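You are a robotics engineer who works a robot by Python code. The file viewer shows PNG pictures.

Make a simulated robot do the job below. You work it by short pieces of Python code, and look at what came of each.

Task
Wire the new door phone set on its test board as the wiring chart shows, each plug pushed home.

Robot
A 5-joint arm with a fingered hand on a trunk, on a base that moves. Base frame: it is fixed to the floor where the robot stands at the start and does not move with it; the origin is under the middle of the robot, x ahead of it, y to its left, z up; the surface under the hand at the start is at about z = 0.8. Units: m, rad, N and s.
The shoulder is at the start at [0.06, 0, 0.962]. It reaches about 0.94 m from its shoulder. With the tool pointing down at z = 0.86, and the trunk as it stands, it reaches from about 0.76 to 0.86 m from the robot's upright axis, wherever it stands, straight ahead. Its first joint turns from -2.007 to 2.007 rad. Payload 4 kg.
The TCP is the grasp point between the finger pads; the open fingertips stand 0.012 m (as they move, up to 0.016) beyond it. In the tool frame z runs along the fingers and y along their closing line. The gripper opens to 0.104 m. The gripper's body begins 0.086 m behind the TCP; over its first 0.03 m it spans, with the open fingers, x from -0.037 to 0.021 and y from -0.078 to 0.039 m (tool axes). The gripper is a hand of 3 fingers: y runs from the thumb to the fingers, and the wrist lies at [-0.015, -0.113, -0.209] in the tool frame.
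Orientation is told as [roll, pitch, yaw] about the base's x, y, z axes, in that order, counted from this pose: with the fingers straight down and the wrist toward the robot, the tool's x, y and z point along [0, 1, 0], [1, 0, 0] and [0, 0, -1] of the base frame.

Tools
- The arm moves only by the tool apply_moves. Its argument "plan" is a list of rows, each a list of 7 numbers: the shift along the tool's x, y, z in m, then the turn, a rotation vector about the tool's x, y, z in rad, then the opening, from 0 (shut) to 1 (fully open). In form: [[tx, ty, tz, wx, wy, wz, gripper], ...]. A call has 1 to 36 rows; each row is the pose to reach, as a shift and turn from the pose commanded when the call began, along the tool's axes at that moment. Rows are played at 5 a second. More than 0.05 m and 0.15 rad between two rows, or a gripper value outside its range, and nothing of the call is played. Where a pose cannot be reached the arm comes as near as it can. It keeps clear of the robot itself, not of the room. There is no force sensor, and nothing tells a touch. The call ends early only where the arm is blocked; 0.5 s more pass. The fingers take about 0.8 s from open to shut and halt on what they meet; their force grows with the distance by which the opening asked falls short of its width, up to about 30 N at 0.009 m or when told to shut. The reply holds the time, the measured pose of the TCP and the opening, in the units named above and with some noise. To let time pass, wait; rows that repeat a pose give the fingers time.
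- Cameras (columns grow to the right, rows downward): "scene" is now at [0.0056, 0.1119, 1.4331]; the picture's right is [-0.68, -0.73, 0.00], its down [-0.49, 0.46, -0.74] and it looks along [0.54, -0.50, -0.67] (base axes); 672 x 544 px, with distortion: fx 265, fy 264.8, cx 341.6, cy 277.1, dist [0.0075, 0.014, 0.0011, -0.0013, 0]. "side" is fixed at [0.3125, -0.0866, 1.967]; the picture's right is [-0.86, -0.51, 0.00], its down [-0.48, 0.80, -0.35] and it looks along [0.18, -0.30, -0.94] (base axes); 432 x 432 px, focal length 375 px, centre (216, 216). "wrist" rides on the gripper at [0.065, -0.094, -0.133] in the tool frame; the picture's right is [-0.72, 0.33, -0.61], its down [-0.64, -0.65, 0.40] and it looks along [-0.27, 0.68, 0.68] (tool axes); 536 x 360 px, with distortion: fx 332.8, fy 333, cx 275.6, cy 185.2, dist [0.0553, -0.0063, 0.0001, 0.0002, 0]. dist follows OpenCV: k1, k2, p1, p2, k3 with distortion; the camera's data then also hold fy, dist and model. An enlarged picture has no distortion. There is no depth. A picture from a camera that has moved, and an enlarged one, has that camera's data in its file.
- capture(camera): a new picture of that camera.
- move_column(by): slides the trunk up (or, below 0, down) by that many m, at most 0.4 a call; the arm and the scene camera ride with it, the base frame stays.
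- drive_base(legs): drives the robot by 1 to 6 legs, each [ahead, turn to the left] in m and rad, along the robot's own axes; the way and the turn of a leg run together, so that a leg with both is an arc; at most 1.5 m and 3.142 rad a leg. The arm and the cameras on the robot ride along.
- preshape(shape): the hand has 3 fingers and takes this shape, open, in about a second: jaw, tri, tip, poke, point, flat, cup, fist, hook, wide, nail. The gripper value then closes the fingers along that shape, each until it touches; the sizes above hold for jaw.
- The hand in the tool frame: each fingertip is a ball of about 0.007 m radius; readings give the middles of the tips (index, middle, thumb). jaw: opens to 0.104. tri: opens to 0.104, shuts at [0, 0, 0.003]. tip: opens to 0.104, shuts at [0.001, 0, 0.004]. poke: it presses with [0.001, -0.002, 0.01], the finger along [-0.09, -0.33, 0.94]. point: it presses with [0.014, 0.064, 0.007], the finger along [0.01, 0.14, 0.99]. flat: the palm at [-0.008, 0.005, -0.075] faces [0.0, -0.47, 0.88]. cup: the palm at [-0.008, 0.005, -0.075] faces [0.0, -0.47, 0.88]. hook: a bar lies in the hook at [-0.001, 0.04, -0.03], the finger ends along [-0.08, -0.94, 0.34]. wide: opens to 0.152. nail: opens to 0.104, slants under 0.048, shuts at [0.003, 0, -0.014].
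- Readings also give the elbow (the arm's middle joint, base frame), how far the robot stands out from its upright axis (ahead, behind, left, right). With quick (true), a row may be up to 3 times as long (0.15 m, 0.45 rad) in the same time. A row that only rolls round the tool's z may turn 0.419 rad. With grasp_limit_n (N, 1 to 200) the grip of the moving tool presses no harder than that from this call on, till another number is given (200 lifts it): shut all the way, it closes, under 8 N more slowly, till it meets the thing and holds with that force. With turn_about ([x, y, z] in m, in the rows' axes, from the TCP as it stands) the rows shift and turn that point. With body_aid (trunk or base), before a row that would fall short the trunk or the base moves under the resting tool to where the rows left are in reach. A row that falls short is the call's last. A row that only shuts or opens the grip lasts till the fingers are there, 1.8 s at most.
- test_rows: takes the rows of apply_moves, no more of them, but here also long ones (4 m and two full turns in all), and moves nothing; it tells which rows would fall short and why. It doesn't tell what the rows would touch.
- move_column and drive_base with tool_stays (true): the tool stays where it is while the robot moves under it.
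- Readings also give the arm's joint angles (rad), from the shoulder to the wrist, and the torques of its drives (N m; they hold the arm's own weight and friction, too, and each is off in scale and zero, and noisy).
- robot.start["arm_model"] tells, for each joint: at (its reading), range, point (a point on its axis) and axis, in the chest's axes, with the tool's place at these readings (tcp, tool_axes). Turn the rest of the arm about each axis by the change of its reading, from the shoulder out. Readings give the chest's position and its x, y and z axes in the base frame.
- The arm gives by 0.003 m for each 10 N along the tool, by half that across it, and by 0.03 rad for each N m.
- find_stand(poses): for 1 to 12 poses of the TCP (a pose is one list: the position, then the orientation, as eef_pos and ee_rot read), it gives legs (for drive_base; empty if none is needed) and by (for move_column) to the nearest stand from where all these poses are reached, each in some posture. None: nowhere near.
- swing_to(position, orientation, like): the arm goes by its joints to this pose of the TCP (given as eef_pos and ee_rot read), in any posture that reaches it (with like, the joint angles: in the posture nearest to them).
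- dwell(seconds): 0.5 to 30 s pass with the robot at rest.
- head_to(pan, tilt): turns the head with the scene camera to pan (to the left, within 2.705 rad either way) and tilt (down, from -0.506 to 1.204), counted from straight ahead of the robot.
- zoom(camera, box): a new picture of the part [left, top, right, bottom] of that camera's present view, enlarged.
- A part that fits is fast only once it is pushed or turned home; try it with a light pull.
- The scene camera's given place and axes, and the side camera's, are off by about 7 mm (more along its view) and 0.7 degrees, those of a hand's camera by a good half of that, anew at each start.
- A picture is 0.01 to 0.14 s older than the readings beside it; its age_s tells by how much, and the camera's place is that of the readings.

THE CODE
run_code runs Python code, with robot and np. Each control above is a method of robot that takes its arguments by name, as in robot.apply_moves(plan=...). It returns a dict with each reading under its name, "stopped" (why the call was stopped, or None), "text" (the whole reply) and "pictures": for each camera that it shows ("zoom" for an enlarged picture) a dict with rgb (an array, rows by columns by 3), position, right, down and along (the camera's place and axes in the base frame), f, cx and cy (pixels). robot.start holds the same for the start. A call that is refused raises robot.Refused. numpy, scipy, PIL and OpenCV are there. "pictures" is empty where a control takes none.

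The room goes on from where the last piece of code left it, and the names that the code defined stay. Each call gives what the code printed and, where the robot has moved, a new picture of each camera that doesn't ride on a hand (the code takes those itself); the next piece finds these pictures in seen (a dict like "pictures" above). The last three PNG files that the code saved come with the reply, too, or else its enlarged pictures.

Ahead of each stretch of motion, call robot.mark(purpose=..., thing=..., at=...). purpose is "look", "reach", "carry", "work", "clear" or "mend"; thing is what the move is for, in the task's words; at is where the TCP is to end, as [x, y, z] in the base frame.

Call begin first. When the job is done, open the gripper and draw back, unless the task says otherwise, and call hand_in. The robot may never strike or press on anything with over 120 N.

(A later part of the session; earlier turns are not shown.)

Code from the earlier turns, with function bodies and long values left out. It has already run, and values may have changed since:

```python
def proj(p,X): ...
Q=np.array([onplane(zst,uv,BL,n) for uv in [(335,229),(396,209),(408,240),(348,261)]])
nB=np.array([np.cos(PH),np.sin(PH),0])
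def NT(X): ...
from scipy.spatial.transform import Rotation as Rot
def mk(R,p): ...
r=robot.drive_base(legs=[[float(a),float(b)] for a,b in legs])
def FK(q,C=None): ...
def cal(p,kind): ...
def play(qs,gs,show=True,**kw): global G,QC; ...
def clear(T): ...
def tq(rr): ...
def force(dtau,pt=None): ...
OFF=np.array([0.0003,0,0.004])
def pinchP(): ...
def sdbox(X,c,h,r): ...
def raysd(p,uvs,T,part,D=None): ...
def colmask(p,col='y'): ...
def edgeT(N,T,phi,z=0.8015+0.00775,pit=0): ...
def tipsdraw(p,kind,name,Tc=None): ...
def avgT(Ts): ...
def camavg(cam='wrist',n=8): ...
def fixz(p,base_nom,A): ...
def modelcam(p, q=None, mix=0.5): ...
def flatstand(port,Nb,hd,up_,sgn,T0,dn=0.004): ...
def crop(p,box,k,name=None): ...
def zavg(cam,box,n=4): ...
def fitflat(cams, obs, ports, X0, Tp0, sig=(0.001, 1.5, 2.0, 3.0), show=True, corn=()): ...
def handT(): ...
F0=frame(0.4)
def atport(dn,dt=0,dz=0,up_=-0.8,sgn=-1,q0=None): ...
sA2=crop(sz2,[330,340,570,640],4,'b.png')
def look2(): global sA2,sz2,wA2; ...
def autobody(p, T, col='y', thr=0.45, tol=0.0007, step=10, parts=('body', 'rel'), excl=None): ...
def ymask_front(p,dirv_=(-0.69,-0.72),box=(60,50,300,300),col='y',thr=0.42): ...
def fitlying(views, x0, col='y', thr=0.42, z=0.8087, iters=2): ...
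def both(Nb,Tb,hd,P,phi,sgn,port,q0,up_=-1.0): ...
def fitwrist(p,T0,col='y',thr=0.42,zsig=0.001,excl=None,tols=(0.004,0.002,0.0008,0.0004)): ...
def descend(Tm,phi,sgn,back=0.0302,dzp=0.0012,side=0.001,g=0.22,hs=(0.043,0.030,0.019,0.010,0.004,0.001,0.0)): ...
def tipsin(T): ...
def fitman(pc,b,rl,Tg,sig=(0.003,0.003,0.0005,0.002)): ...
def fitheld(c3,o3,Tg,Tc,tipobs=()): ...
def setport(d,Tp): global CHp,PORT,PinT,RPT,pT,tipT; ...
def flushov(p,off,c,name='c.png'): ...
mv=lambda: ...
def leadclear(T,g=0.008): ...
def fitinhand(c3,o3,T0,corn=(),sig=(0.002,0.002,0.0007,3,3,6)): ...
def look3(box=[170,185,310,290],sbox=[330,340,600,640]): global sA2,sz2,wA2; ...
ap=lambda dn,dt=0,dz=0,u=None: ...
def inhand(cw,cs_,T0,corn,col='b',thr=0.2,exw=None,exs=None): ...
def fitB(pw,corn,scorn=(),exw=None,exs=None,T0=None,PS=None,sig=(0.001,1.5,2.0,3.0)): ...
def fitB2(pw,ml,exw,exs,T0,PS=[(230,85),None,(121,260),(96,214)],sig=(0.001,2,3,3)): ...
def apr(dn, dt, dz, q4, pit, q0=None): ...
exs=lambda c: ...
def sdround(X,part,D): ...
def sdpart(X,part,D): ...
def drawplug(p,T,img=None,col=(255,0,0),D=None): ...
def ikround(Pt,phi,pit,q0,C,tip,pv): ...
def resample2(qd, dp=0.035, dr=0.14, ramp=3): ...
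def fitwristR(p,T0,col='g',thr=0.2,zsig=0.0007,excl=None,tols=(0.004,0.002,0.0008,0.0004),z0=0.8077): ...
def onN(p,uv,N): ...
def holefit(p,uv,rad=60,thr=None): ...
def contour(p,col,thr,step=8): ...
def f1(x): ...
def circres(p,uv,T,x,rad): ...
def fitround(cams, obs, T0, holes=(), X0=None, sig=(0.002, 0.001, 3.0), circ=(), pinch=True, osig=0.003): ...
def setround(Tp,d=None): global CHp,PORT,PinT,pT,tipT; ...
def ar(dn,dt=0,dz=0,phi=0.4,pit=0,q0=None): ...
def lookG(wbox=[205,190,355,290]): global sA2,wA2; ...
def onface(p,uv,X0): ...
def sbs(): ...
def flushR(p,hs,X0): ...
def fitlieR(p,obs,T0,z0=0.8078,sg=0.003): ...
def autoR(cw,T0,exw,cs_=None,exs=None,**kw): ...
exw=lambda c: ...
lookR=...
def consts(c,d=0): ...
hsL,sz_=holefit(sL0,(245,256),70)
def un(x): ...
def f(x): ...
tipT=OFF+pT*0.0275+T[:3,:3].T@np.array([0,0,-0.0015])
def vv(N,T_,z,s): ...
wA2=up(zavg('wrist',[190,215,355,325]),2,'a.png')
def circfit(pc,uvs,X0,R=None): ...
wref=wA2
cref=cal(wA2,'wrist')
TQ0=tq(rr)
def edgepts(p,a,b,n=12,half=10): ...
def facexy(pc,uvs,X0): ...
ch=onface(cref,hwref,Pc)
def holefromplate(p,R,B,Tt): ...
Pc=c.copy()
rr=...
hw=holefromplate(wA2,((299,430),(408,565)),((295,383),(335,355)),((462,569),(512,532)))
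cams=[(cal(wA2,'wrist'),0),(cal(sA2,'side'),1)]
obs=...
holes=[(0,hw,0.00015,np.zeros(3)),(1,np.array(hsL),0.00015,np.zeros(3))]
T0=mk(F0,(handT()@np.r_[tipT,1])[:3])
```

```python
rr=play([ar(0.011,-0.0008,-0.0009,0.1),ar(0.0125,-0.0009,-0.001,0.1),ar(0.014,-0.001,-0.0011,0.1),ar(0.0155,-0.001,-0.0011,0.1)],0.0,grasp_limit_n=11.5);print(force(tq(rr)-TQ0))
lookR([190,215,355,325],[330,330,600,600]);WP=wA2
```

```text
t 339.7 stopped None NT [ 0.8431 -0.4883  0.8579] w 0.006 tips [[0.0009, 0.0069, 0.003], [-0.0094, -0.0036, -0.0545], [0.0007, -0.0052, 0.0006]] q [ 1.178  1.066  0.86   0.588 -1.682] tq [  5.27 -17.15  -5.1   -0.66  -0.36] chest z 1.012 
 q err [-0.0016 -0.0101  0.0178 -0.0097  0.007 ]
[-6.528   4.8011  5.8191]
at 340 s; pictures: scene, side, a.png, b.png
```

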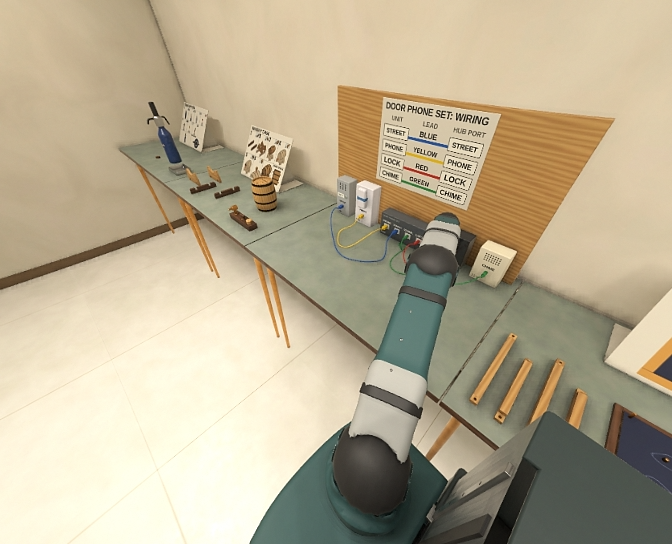

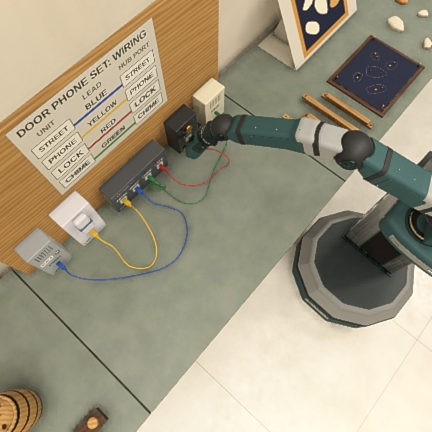

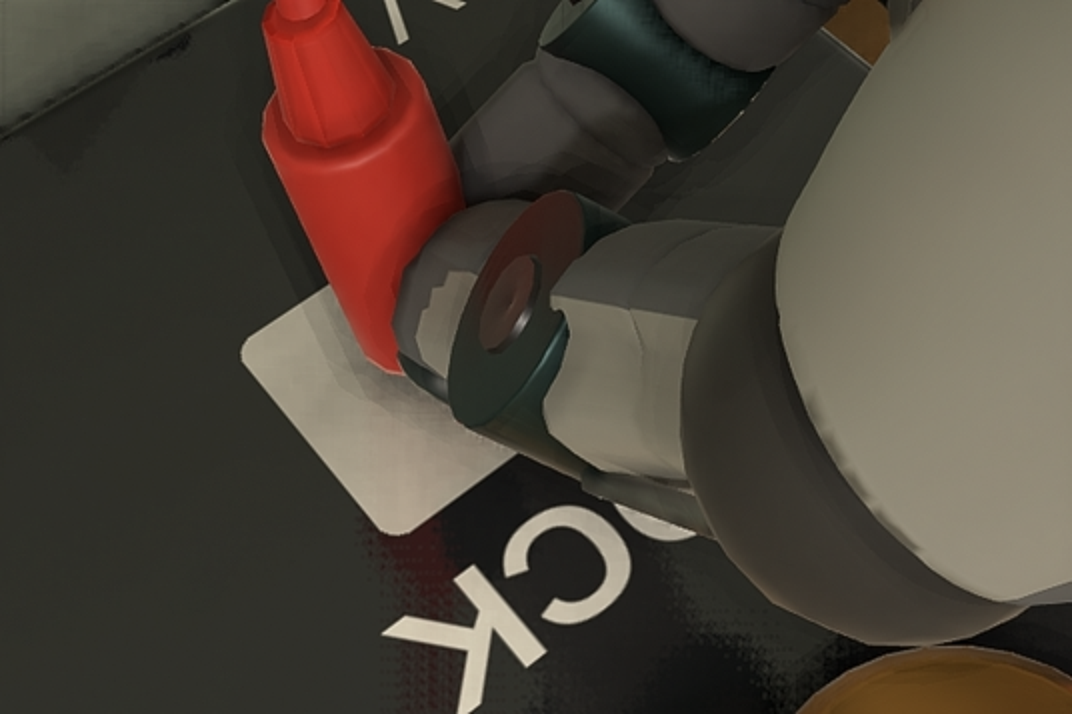

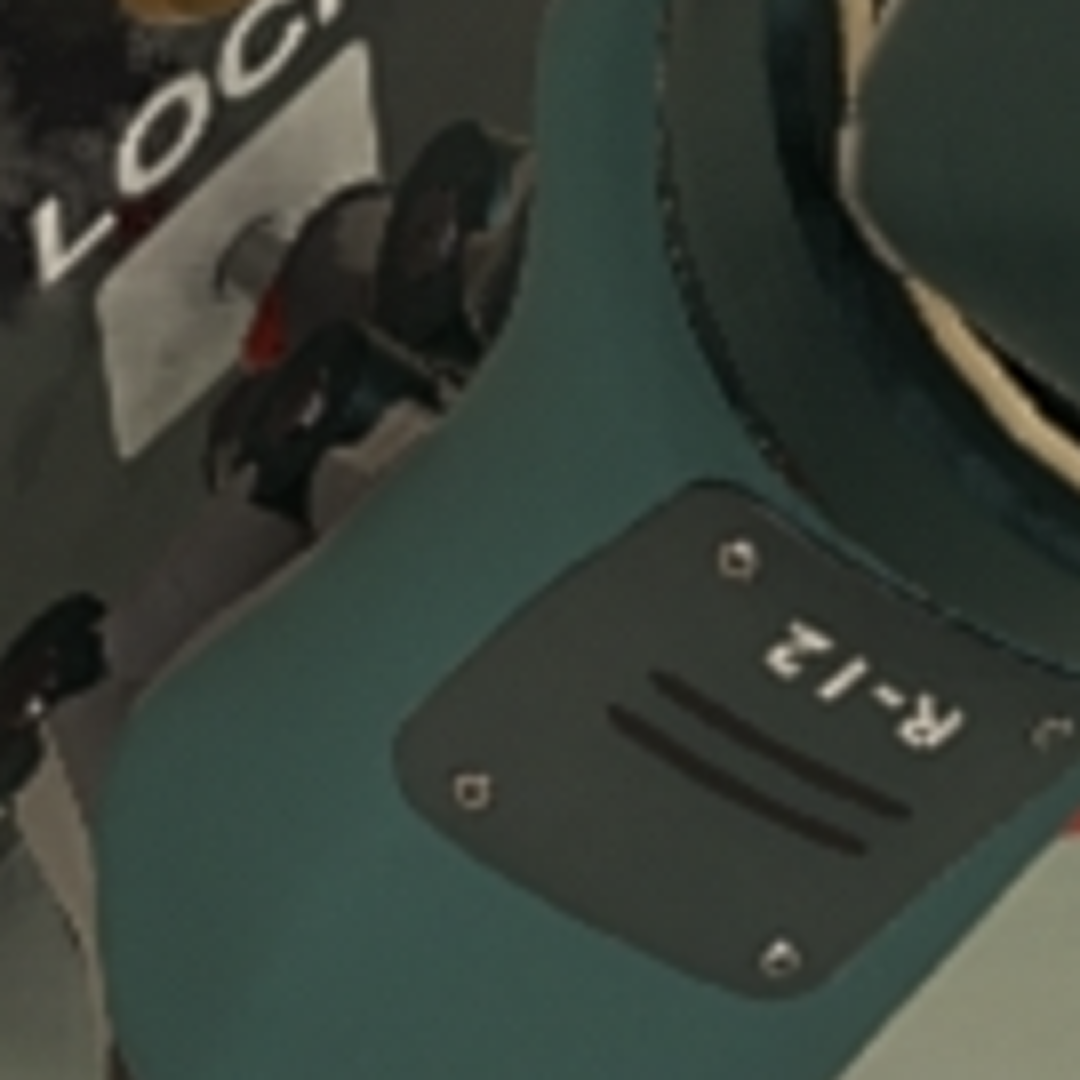

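```python
hw=holefromplate(wA2,((258,381),(368,516)),((255,334),(320,291)),((420,521),(505,462)));print(hw)
cams=[(cal(wA2,'wrist'),0),(cal(sA2,'side'),1)]
obs=[(0,'body',[(274,92),(263,118),(263,140),(285,190),(310,243),(335,295),(364,356),(385,371),(398,373),(385,48),(408,60),(425,85),(440,128),(452,160),(464,198)],0.00015),
(0,'rel',[(263,25),(270,65),(277,95),(345,10),(365,40),(385,68)],0.00015),
(1,'body',[(244,348),(254,315),(270,285),(250,368)],0.0004),
(1,'pin',[(275,236),(290,247),(243,298),(255,308)],0.0004)]
holes=[(0,hw,0.00015,np.zeros(3)),(1,np.array(hsL),0.00015,np.zeros(3))]
Rg=Rot.from_rotvec(F0[:,2]*np.radians(6)+F0[:,1]*np.radians(-6)).as_matrix()
T0=mk(Rg@F0,Pc+0.004*nB)
d,Tp,c=fitround(cams,obs,T0,holes,Pc,sig=(0.002,0.002,8.0),pinch=False)
print(r['fingertips'])
```

```text
dy 1.5790271145659646e-05 dz [np.float64(-0.001135842359977074), np.float64(-0.0010204610367364753)]
[446.9387 344.6308]
rms 0.61 max 1.8 14 shift [ 1.   0.8 -1.7] [-1.8 -1.7] cam off [2.9 0.1] tip [ 0.8635 -0.4921  0.8519] phi,pitch(up+) [4.8 7.8] +- [1.1 0.3]
port [ 0.8586 -0.4922  0.8516] port-tip mm [-4.92 -0.1  -0.33] +- [0.3  0.16 0.4 ]
tip in plug frame mm (along, up, across) [-19.   10.7   3.3]
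tip in plug frame mm (along, up, across) [-20.1   1.7  11.6]
[[0.0009, 0.0069, 0.003], [-0.0094, -0.0036, -0.0545], [0.0007, -0.0052, 0.0006]]
at 340 s; pictures: a.png, b.png
```

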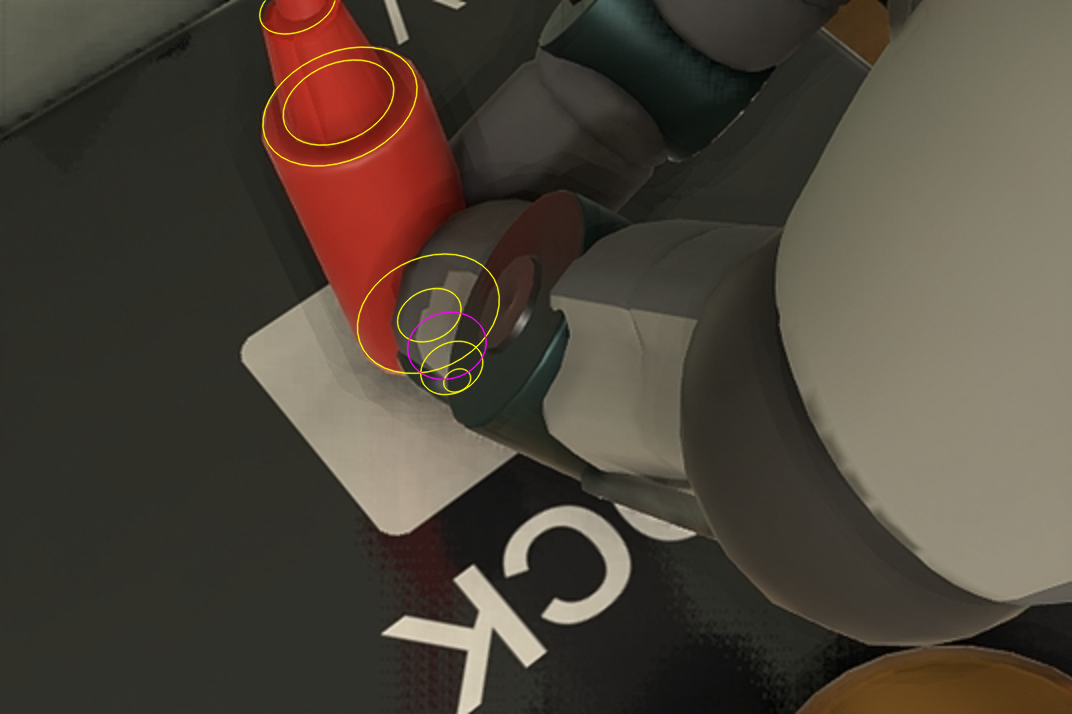

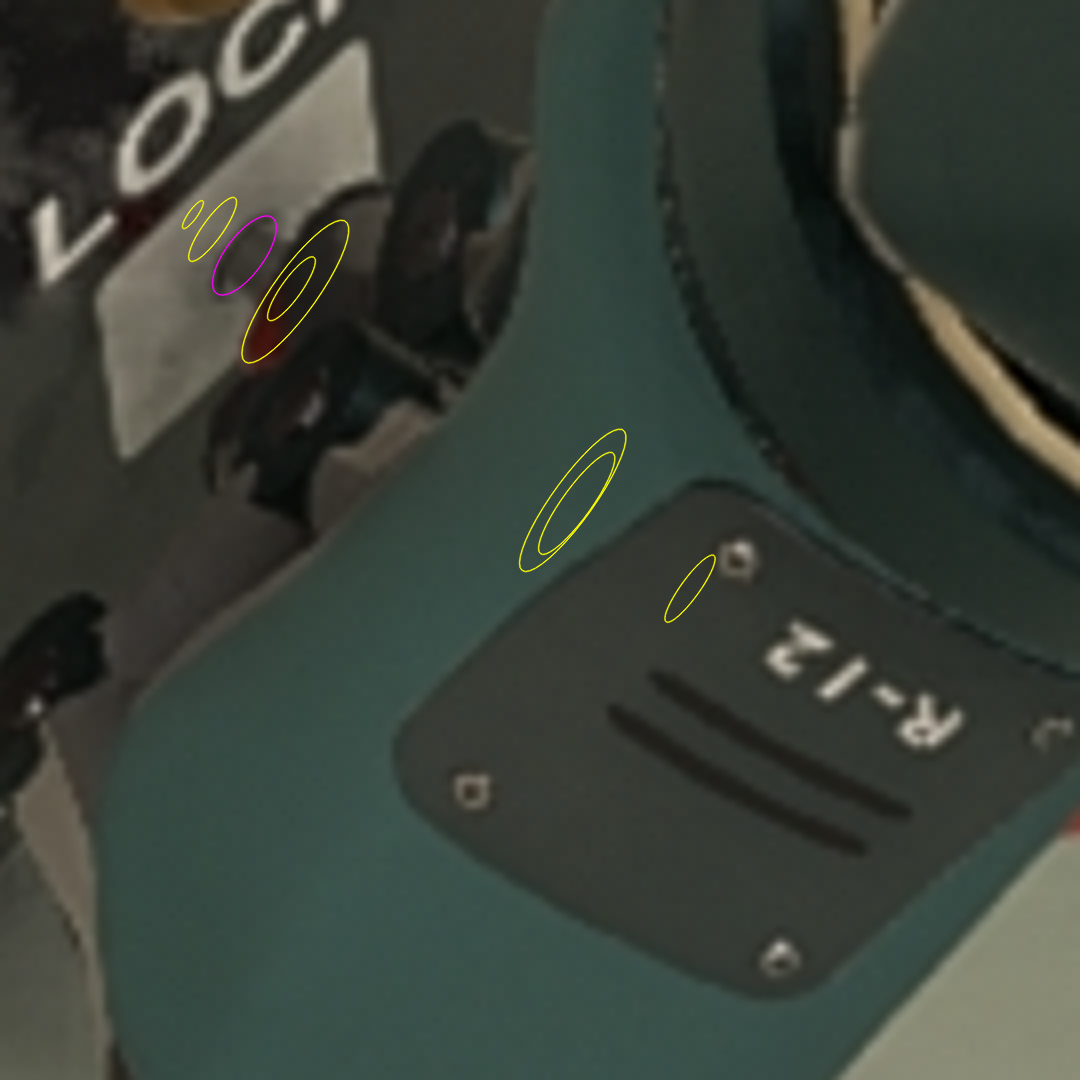

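```python
act=(FK(Q)@np.r_[OFF,1])[:3];print('cmd',NT(pinchP()),'joints',NT(act),'cam',NT((handT()@np.r_[OFF,1])[:3]))
robot.mark(purpose='mend',thing='red plug in LOCK unit port: pinch its strain relief',at=list(map(float,pinchP()-0.026*nB)))
rows=[ar(0.0135,0.0,0.0002,0.1),ar(0.0122,0.0005,0.001,0.1),ar(0.012,0.0005,0.001,0.1),ar(0.0105,0.0003,0.0006,0.1),ar(0.005,-0.0005,-0.0005,0.1),ar(-0.002,-0.0017,-0.002,0.1),ar(-0.008,-0.0027,-0.003,0.1),ar(-0.0105,-0.003,-0.0035,0.1)]
print([clear(FK(q))[2] for q in rows])
rr=play(rows,[0.07,0.15,0.22,0.22,0.22,0.22,0.22,0.22]);print(force(tq(rr)-TQ0))
lookR([190,215,355,325],[330,330,600,600]);WP=wA2
```

```text
cmd [ 0.8466 -0.4916  0.8534] joints [ 0.8445 -0.491   0.8541] cam [ 0.8446 -0.489   0.8561]
[np.float64(0.0082), np.float64(0.0095), np.float64(0.0097), np.float64(0.0112), np.float64(0.0167), np.float64(0.0237), np.float64(0.0283), np.float64(0.0304)]
t 342.0 stopped None NT [ 0.8188 -0.492   0.8526] w 0.0243 tips [[0.0001, 0.0184, 0.0043], [-0.0079, -0.0037, -0.0478], [-0.0001, -0.0202, 0.0036]] q [ 1.173  0.97   1.054  0.49  -1.679] tq [ -0.21 -19.75  -6.21  -0.41  -0.22] chest z 1.011 
 q err [ 0.0021 -0.0016  0.0054 -0.0035 -0.0007]
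[-0.5297 -0.6011  1.624 ]
at 342 s; pictures: scene, side, a.png, b.png
```

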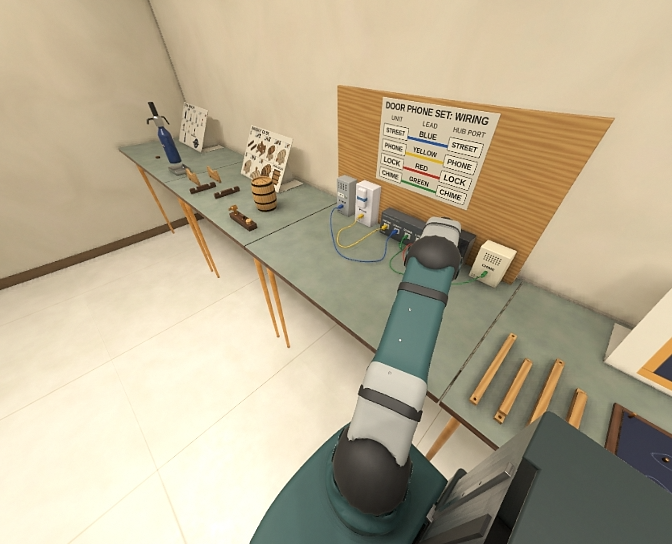

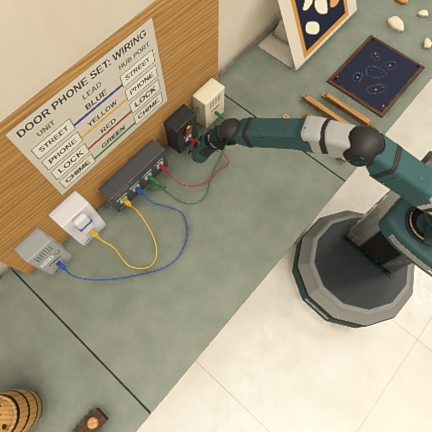

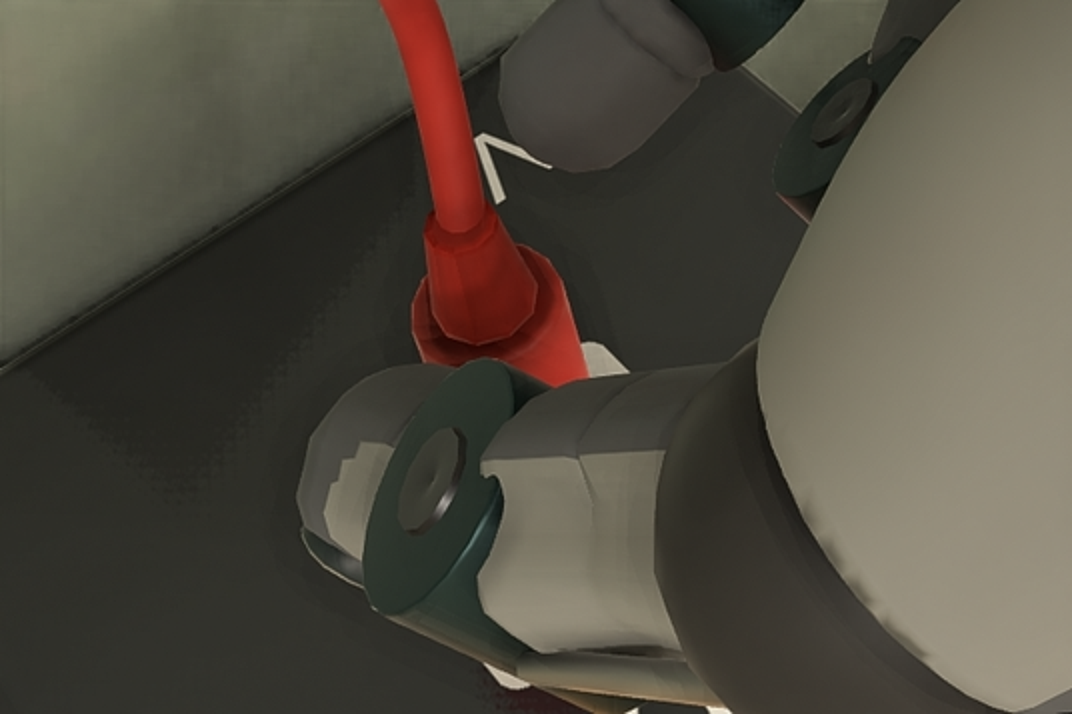

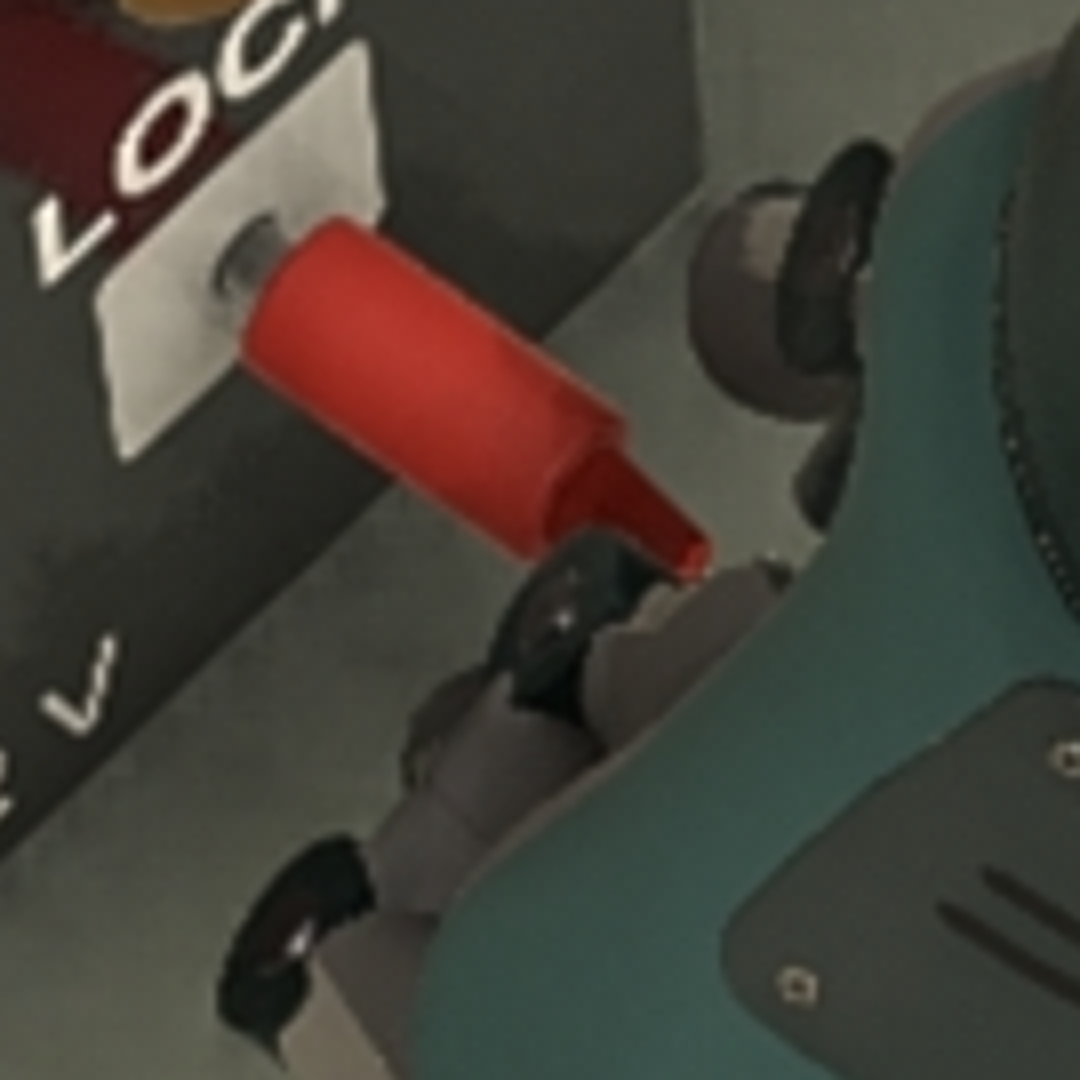

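```python
cw=cal(wA2,'wrist')
aL=facexy(cw,edgepts(wA2,(610,351),(624,367),5,6),Pc);aR=facexy(cw,edgepts(wA2,(486,666),(497,680),5,5),Pc)
zb0=facexy(cref,edgepts(wref,(40,385),(330,180),12,12),ch)[:,1].mean();zb=facexy(cw,edgepts(wA2,(40,343),(380,124),12,12),Pc)[:,1].mean()
print(aL[:,0].mean()-0.01415,aR[:,0].mean()+0.01415,zb0,zb)
hw=proj(cw,Pc+F0@np.array([0,(aL[:,0].mean()+aR[:,0].mean())/2,zb-zb0]));print(hw)
cams=[(cw,0),(cal(sA2,'side'),1)]
obs=[(0,'body',[(425,277),(413,305),(412,330),(421,360),(528,246),(548,259),(563,285),(577,330),(588,375)],0.00015),
(0,'rel',[(424,236),(427,265),(494,208),(508,235),(432,213)],0.00015),
(1,'body',[(240,342),(253,303),(281,260),(315,226),(338,216),(354,221),(440,283),(530,345),(615,408),(628,430),(247,363),(340,430),(440,502),(520,559)],0.0003),
(1,'rel',[(640,468),(675,507),(708,542)],0.0003)]
circ=[(0,[(433,308),(448,334),(477,345),(510,338),(531,315),(537,287)],-0.035,0.0044,0.0002),(0,[(427,241),(440,252),(462,255),(484,243),(496,222)],-0.0453,0.0029,0.0002)]
holes=[(0,hw,0.0004,np.zeros(3)),(1,np.array(hsL),0.00015,np.zeros(3))]
d,Tp,c=fitround(cams,obs,mk(Rot.from_rotvec(F0[:,2]*np.radians(4)+F0[:,1]*np.radians(-4)).as_matrix()@F0,Pc+0.004*nB),holes,Pc,sig=(0.002,0.002,8.0),circ=circ,pinch=False)
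```

```text
-0.0006936723390422207 -0.0004785400200025842 -0.048189591848466114 -0.04942717737800656
[555.0018 504.4336]
rms 0.52 max 1.1 51 shift [ 0.6 -0.1 -1.4] [ 1.2 -0.4] cam off [3.4 0.4] tip [ 0.8632 -0.4925  0.8508] phi,pitch(up+) [4.1 2.8] +- [0.5 0.3]
port [ 0.8583 -0.4925  0.8513] port-tip mm [-4.91 -0.01  0.52] +- [0.3  0.26 0.51]
tip in plug frame mm (along, up, across) [-40.6  16.6  -8.6]
tip in plug frame mm (along, up, across) [-41.9 -15.5  12.7]
at 342 s; pictures: a.png, b.png
```

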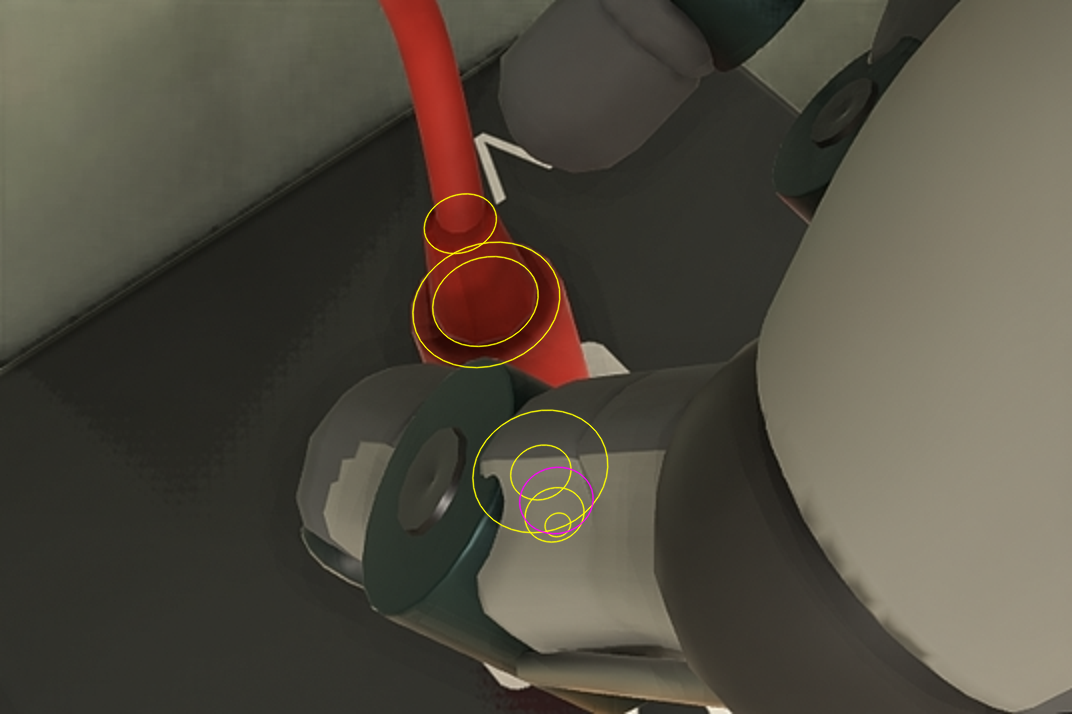

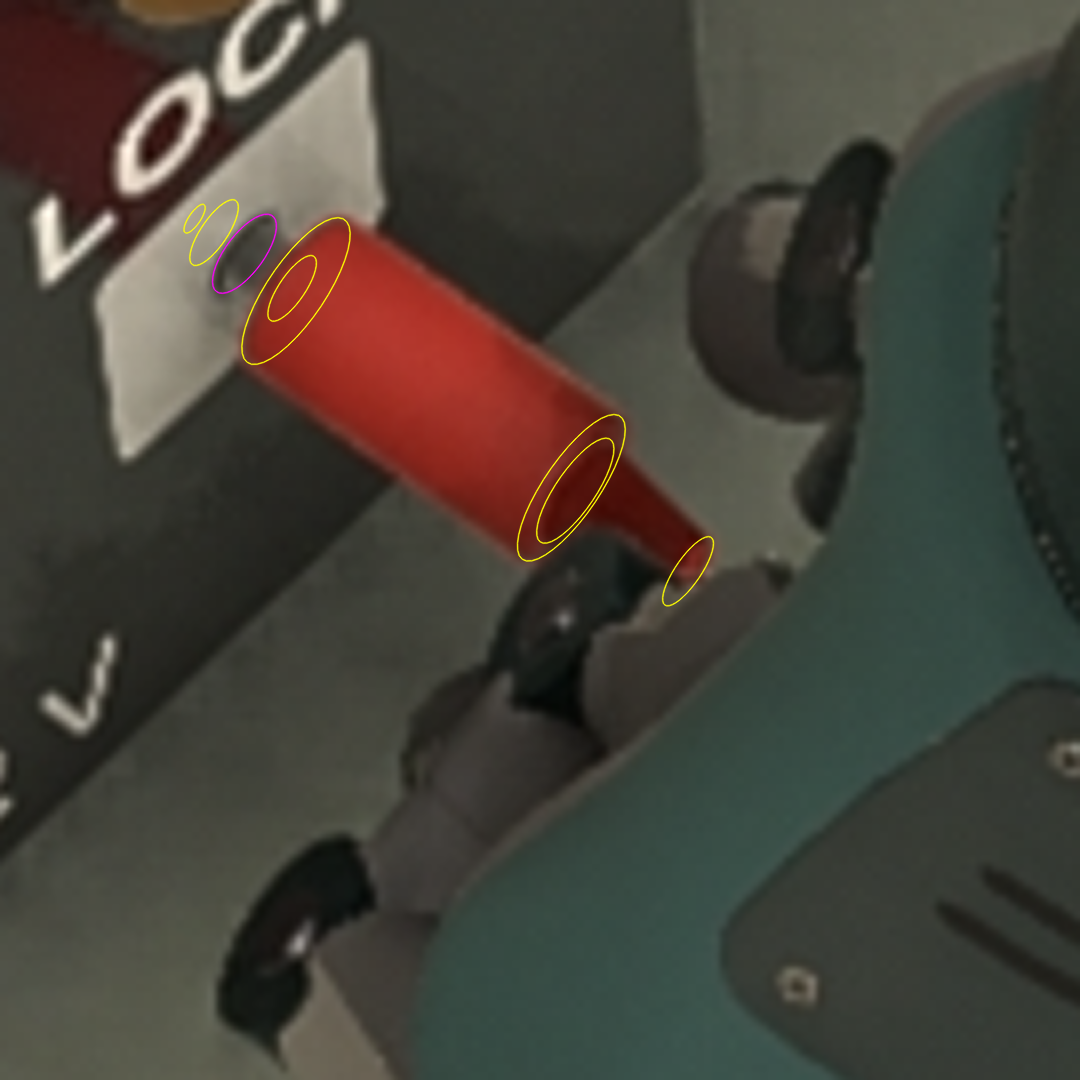

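```python
qa=ar(-0.0105,-0.004,-0.0045,0.1);qb=ar(-0.0105,-0.0046,-0.0052,0.1)
rr=play([qa,qb,qb,qb,qb,qb],[0.19,0.15,0.11,0.07,0.03,0.0],grasp_limit_n=7)
print(r['fingertips'],force(tq(rr)-TQ0))
lookR([190,215,355,325],[330,330,600,600]);WP=wA2
```

```text
t 344.8 stopped None NT [ 0.8181 -0.494   0.8523] w 0.0111 tips [[0.0014, 0.0099, 0.0024], [-0.0079, -0.0031, -0.0578], [0.001, -0.0079, 0.0027]] q [ 1.175  0.97   1.061  0.487 -1.679] tq [  0.09 -20.13  -5.93  -0.71  -0.18] chest z 1.011 
 q err [ 0.0022 -0.0023  0.0085 -0.0026  0.0017]
[[0.0014, 0.0099, 0.0024], [-0.0079, -0.0031, -0.0578], [0.001, -0.0079, 0.0027]] [-1.5688 -0.5199  1.9437]
at 345 s; pictures: scene, side, a.png, b.png
```

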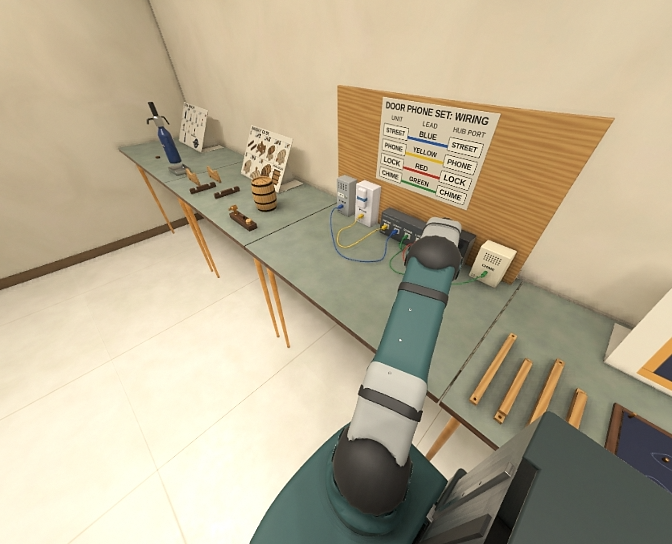

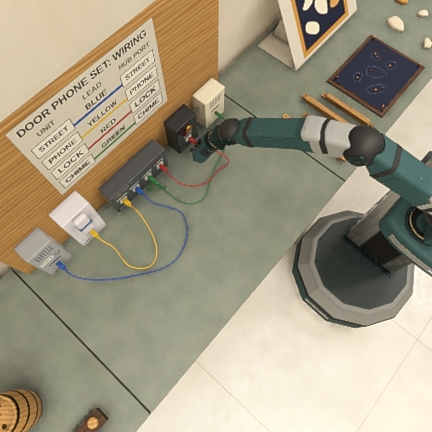

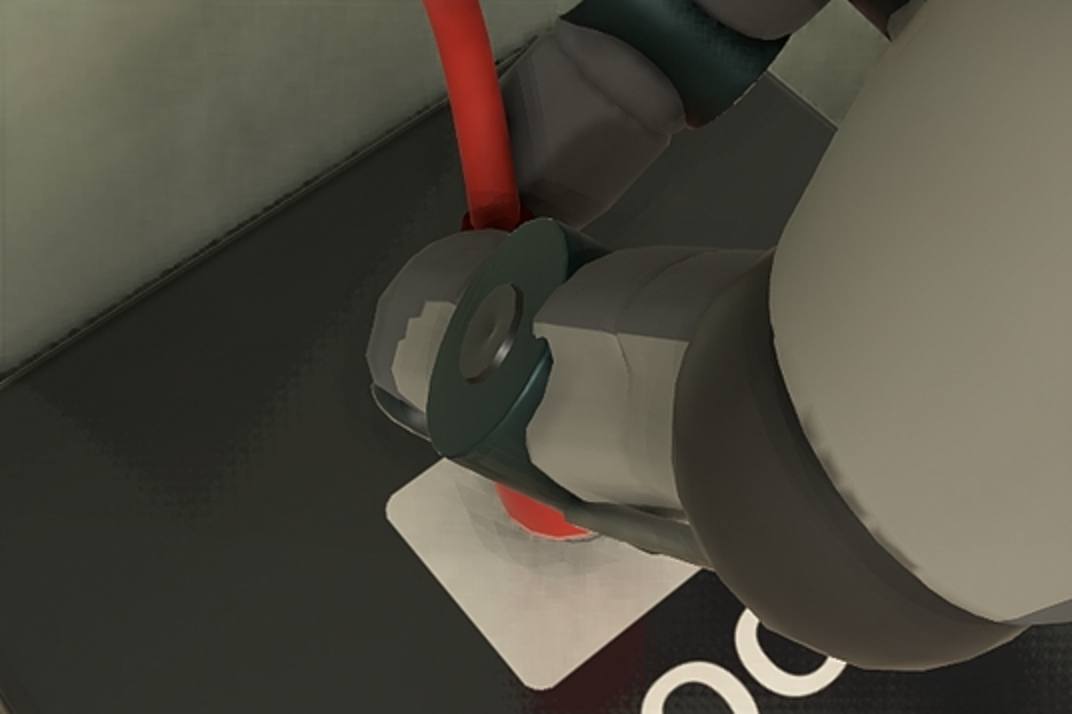

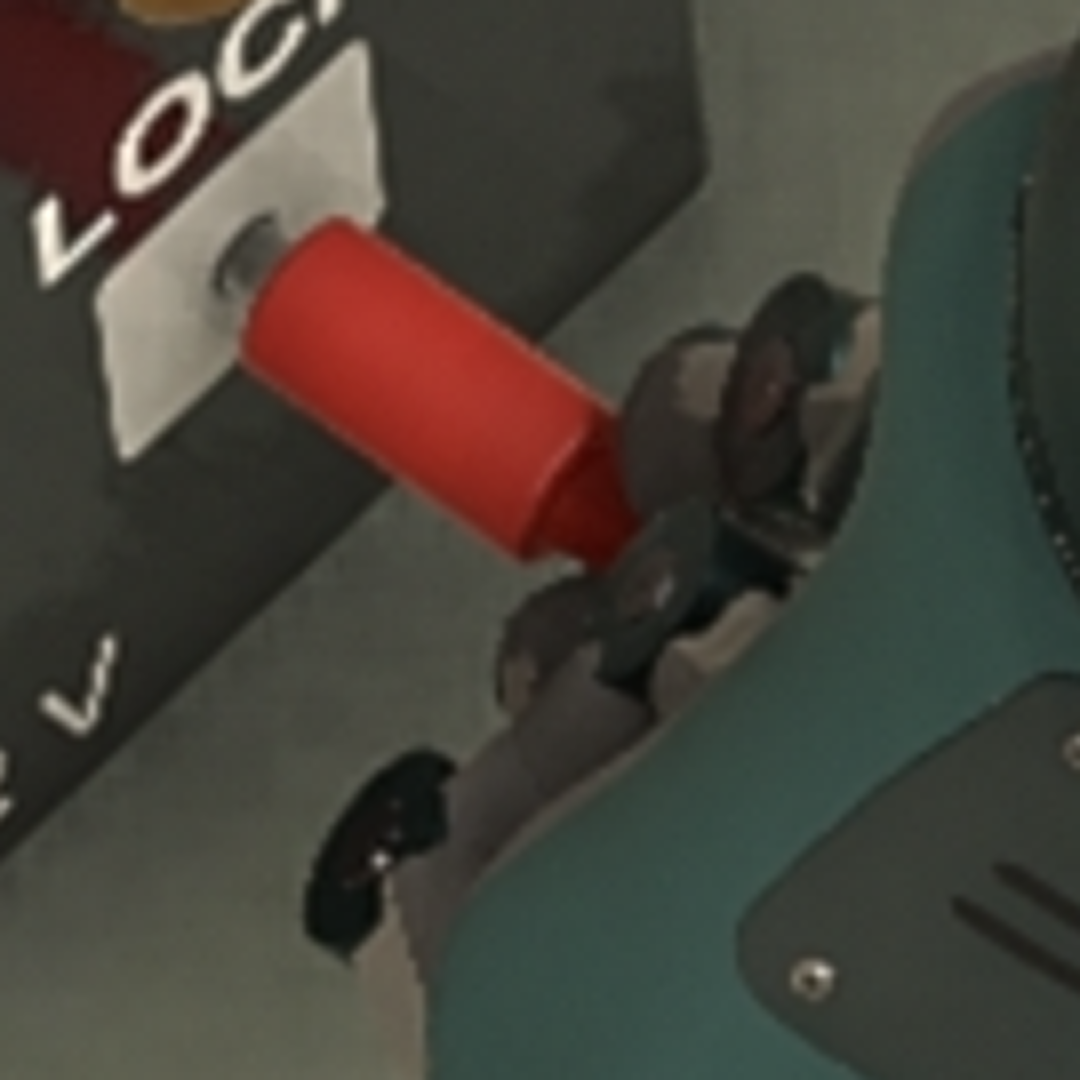

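```python
robot.mark(purpose='work',thing='push red plug home in the LOCK unit port',at=list(map(float,pinchP()+0.008*nB)))
rr=play([ar(-0.010,-0.0034,-0.0043,0.1),ar(-0.009,-0.0022,-0.0034,0.1),ar(-0.007,-0.002,-0.0032,0.1),ar(-0.005,-0.002,-0.0032,0.1),ar(-0.003,-0.002,-0.0032,0.1)],0.0,grasp_limit_n=9)
print(r['fingertips'],force(tq(rr)-TQ0))
lookR([190,215,355,325],[330,330,600,600]);WP=wA2
```

```text
t 346.0 stopped None NT [ 0.8222 -0.4911  0.8524] w 0.0109 tips [[0.0014, 0.0099, 0.0024], [-0.0079, -0.0031, -0.0578], [0.0028, -0.0067, 0.0018]] q [ 1.173  0.991  1.016  0.515 -1.679] tq [  2.   -22.05  -9.63  -2.28  -0.54] chest z 1.0125 
 q err [ 0.     -0.009   0.0222 -0.0056  0.0018]
[[0.0014, 0.0099, 0.0024], [-0.0079, -0.0031, -0.0578], [0.0028, -0.0067, 0.0018]] [-9.751  -0.492   0.2594]
at 346 s; pictures: scene, side, a.png, b.png
```

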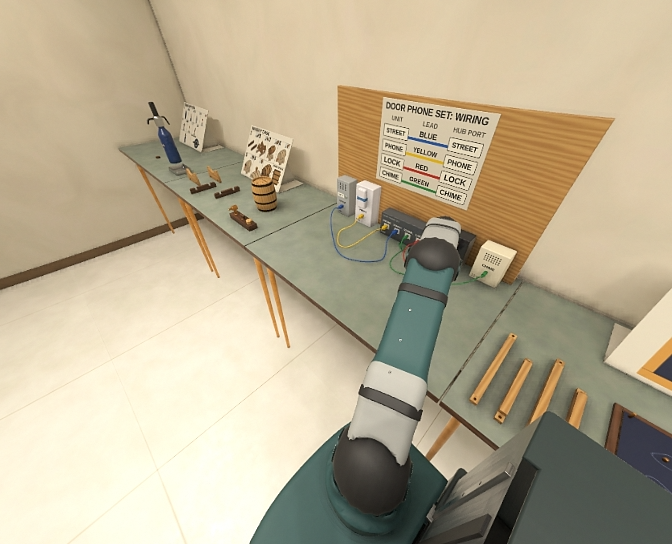

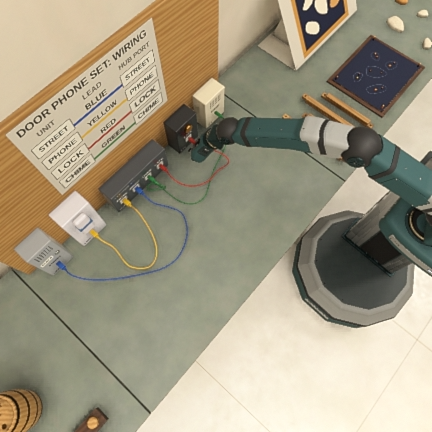

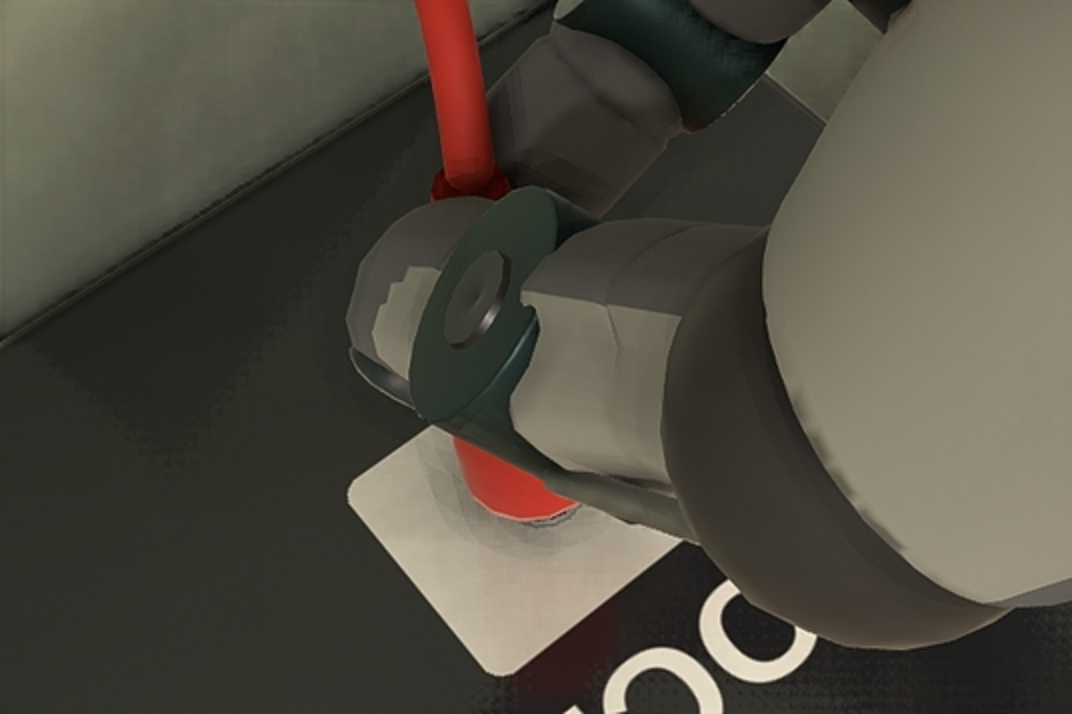

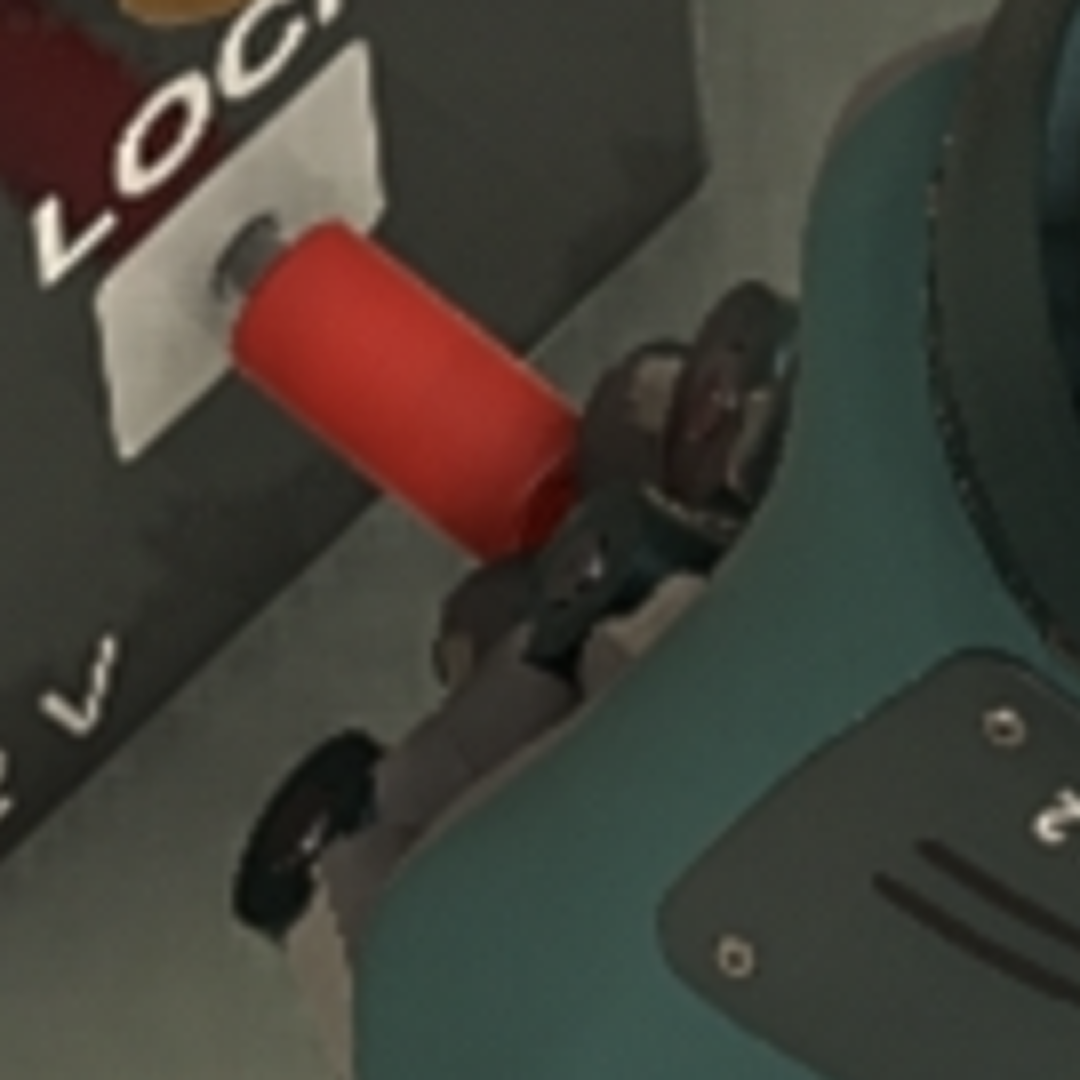

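```python
hw=holefromplate(wA2,((366,524),(475,658)),((362,474),(420,431)),((530,659),(665,555)));print(hw)
cams=[(cal(wA2,'wrist'),0),(cal(sA2,'side'),1)]
obs=[(0,'body',[(454,440),(460,470),(474,498),(497,514),(525,521),(552,518),(575,505)],0.00015),
(0,'rel',[(431,198),(433,179),(441,169),(500,168),(510,184)],0.0002),
(1,'body',[(231,338),(245,300),(273,260),(307,228),(331,220),(347,226),(430,288),(510,351),(578,405),(238,360),(320,428),(400,494),(478,561)],0.0003)]
holes=[(0,hw,0.00015,np.zeros(3)),(1,np.array(hsL),0.00015,np.zeros(3))]
d,Tp,c=fitround(cams,obs,mk(F0,Pc+0.005*nB),holes,Pc,sig=(0.002,0.002,8.0),pinch=False)
```

```text
dy -0.0012825005035040395 dz [np.float64(0.0003477714082887051), np.float64(0.00021446040712072567)]
[543.3692 486.8042]
rms 0.46 max 1.2 34 shift [ 0.2 -1.5 -1.2] [-3.7  0.4] cam off [ 3.7 -1.4] tip [ 0.8636 -0.4935  0.8532] phi,pitch(up+) [0.8 3.7] +- [0.5 0.3]
port [ 0.8586 -0.4935  0.8529] port-tip mm [-5.04  0.07 -0.29] +- [0.24 0.18 0.28]
tip in plug frame mm (along, up, across) [-39.3   8.9  -4.4]
tip in plug frame mm (along, up, across) [-40.2  -5.4   4.2]
at 346 s; pictures: a.png, b.png
```

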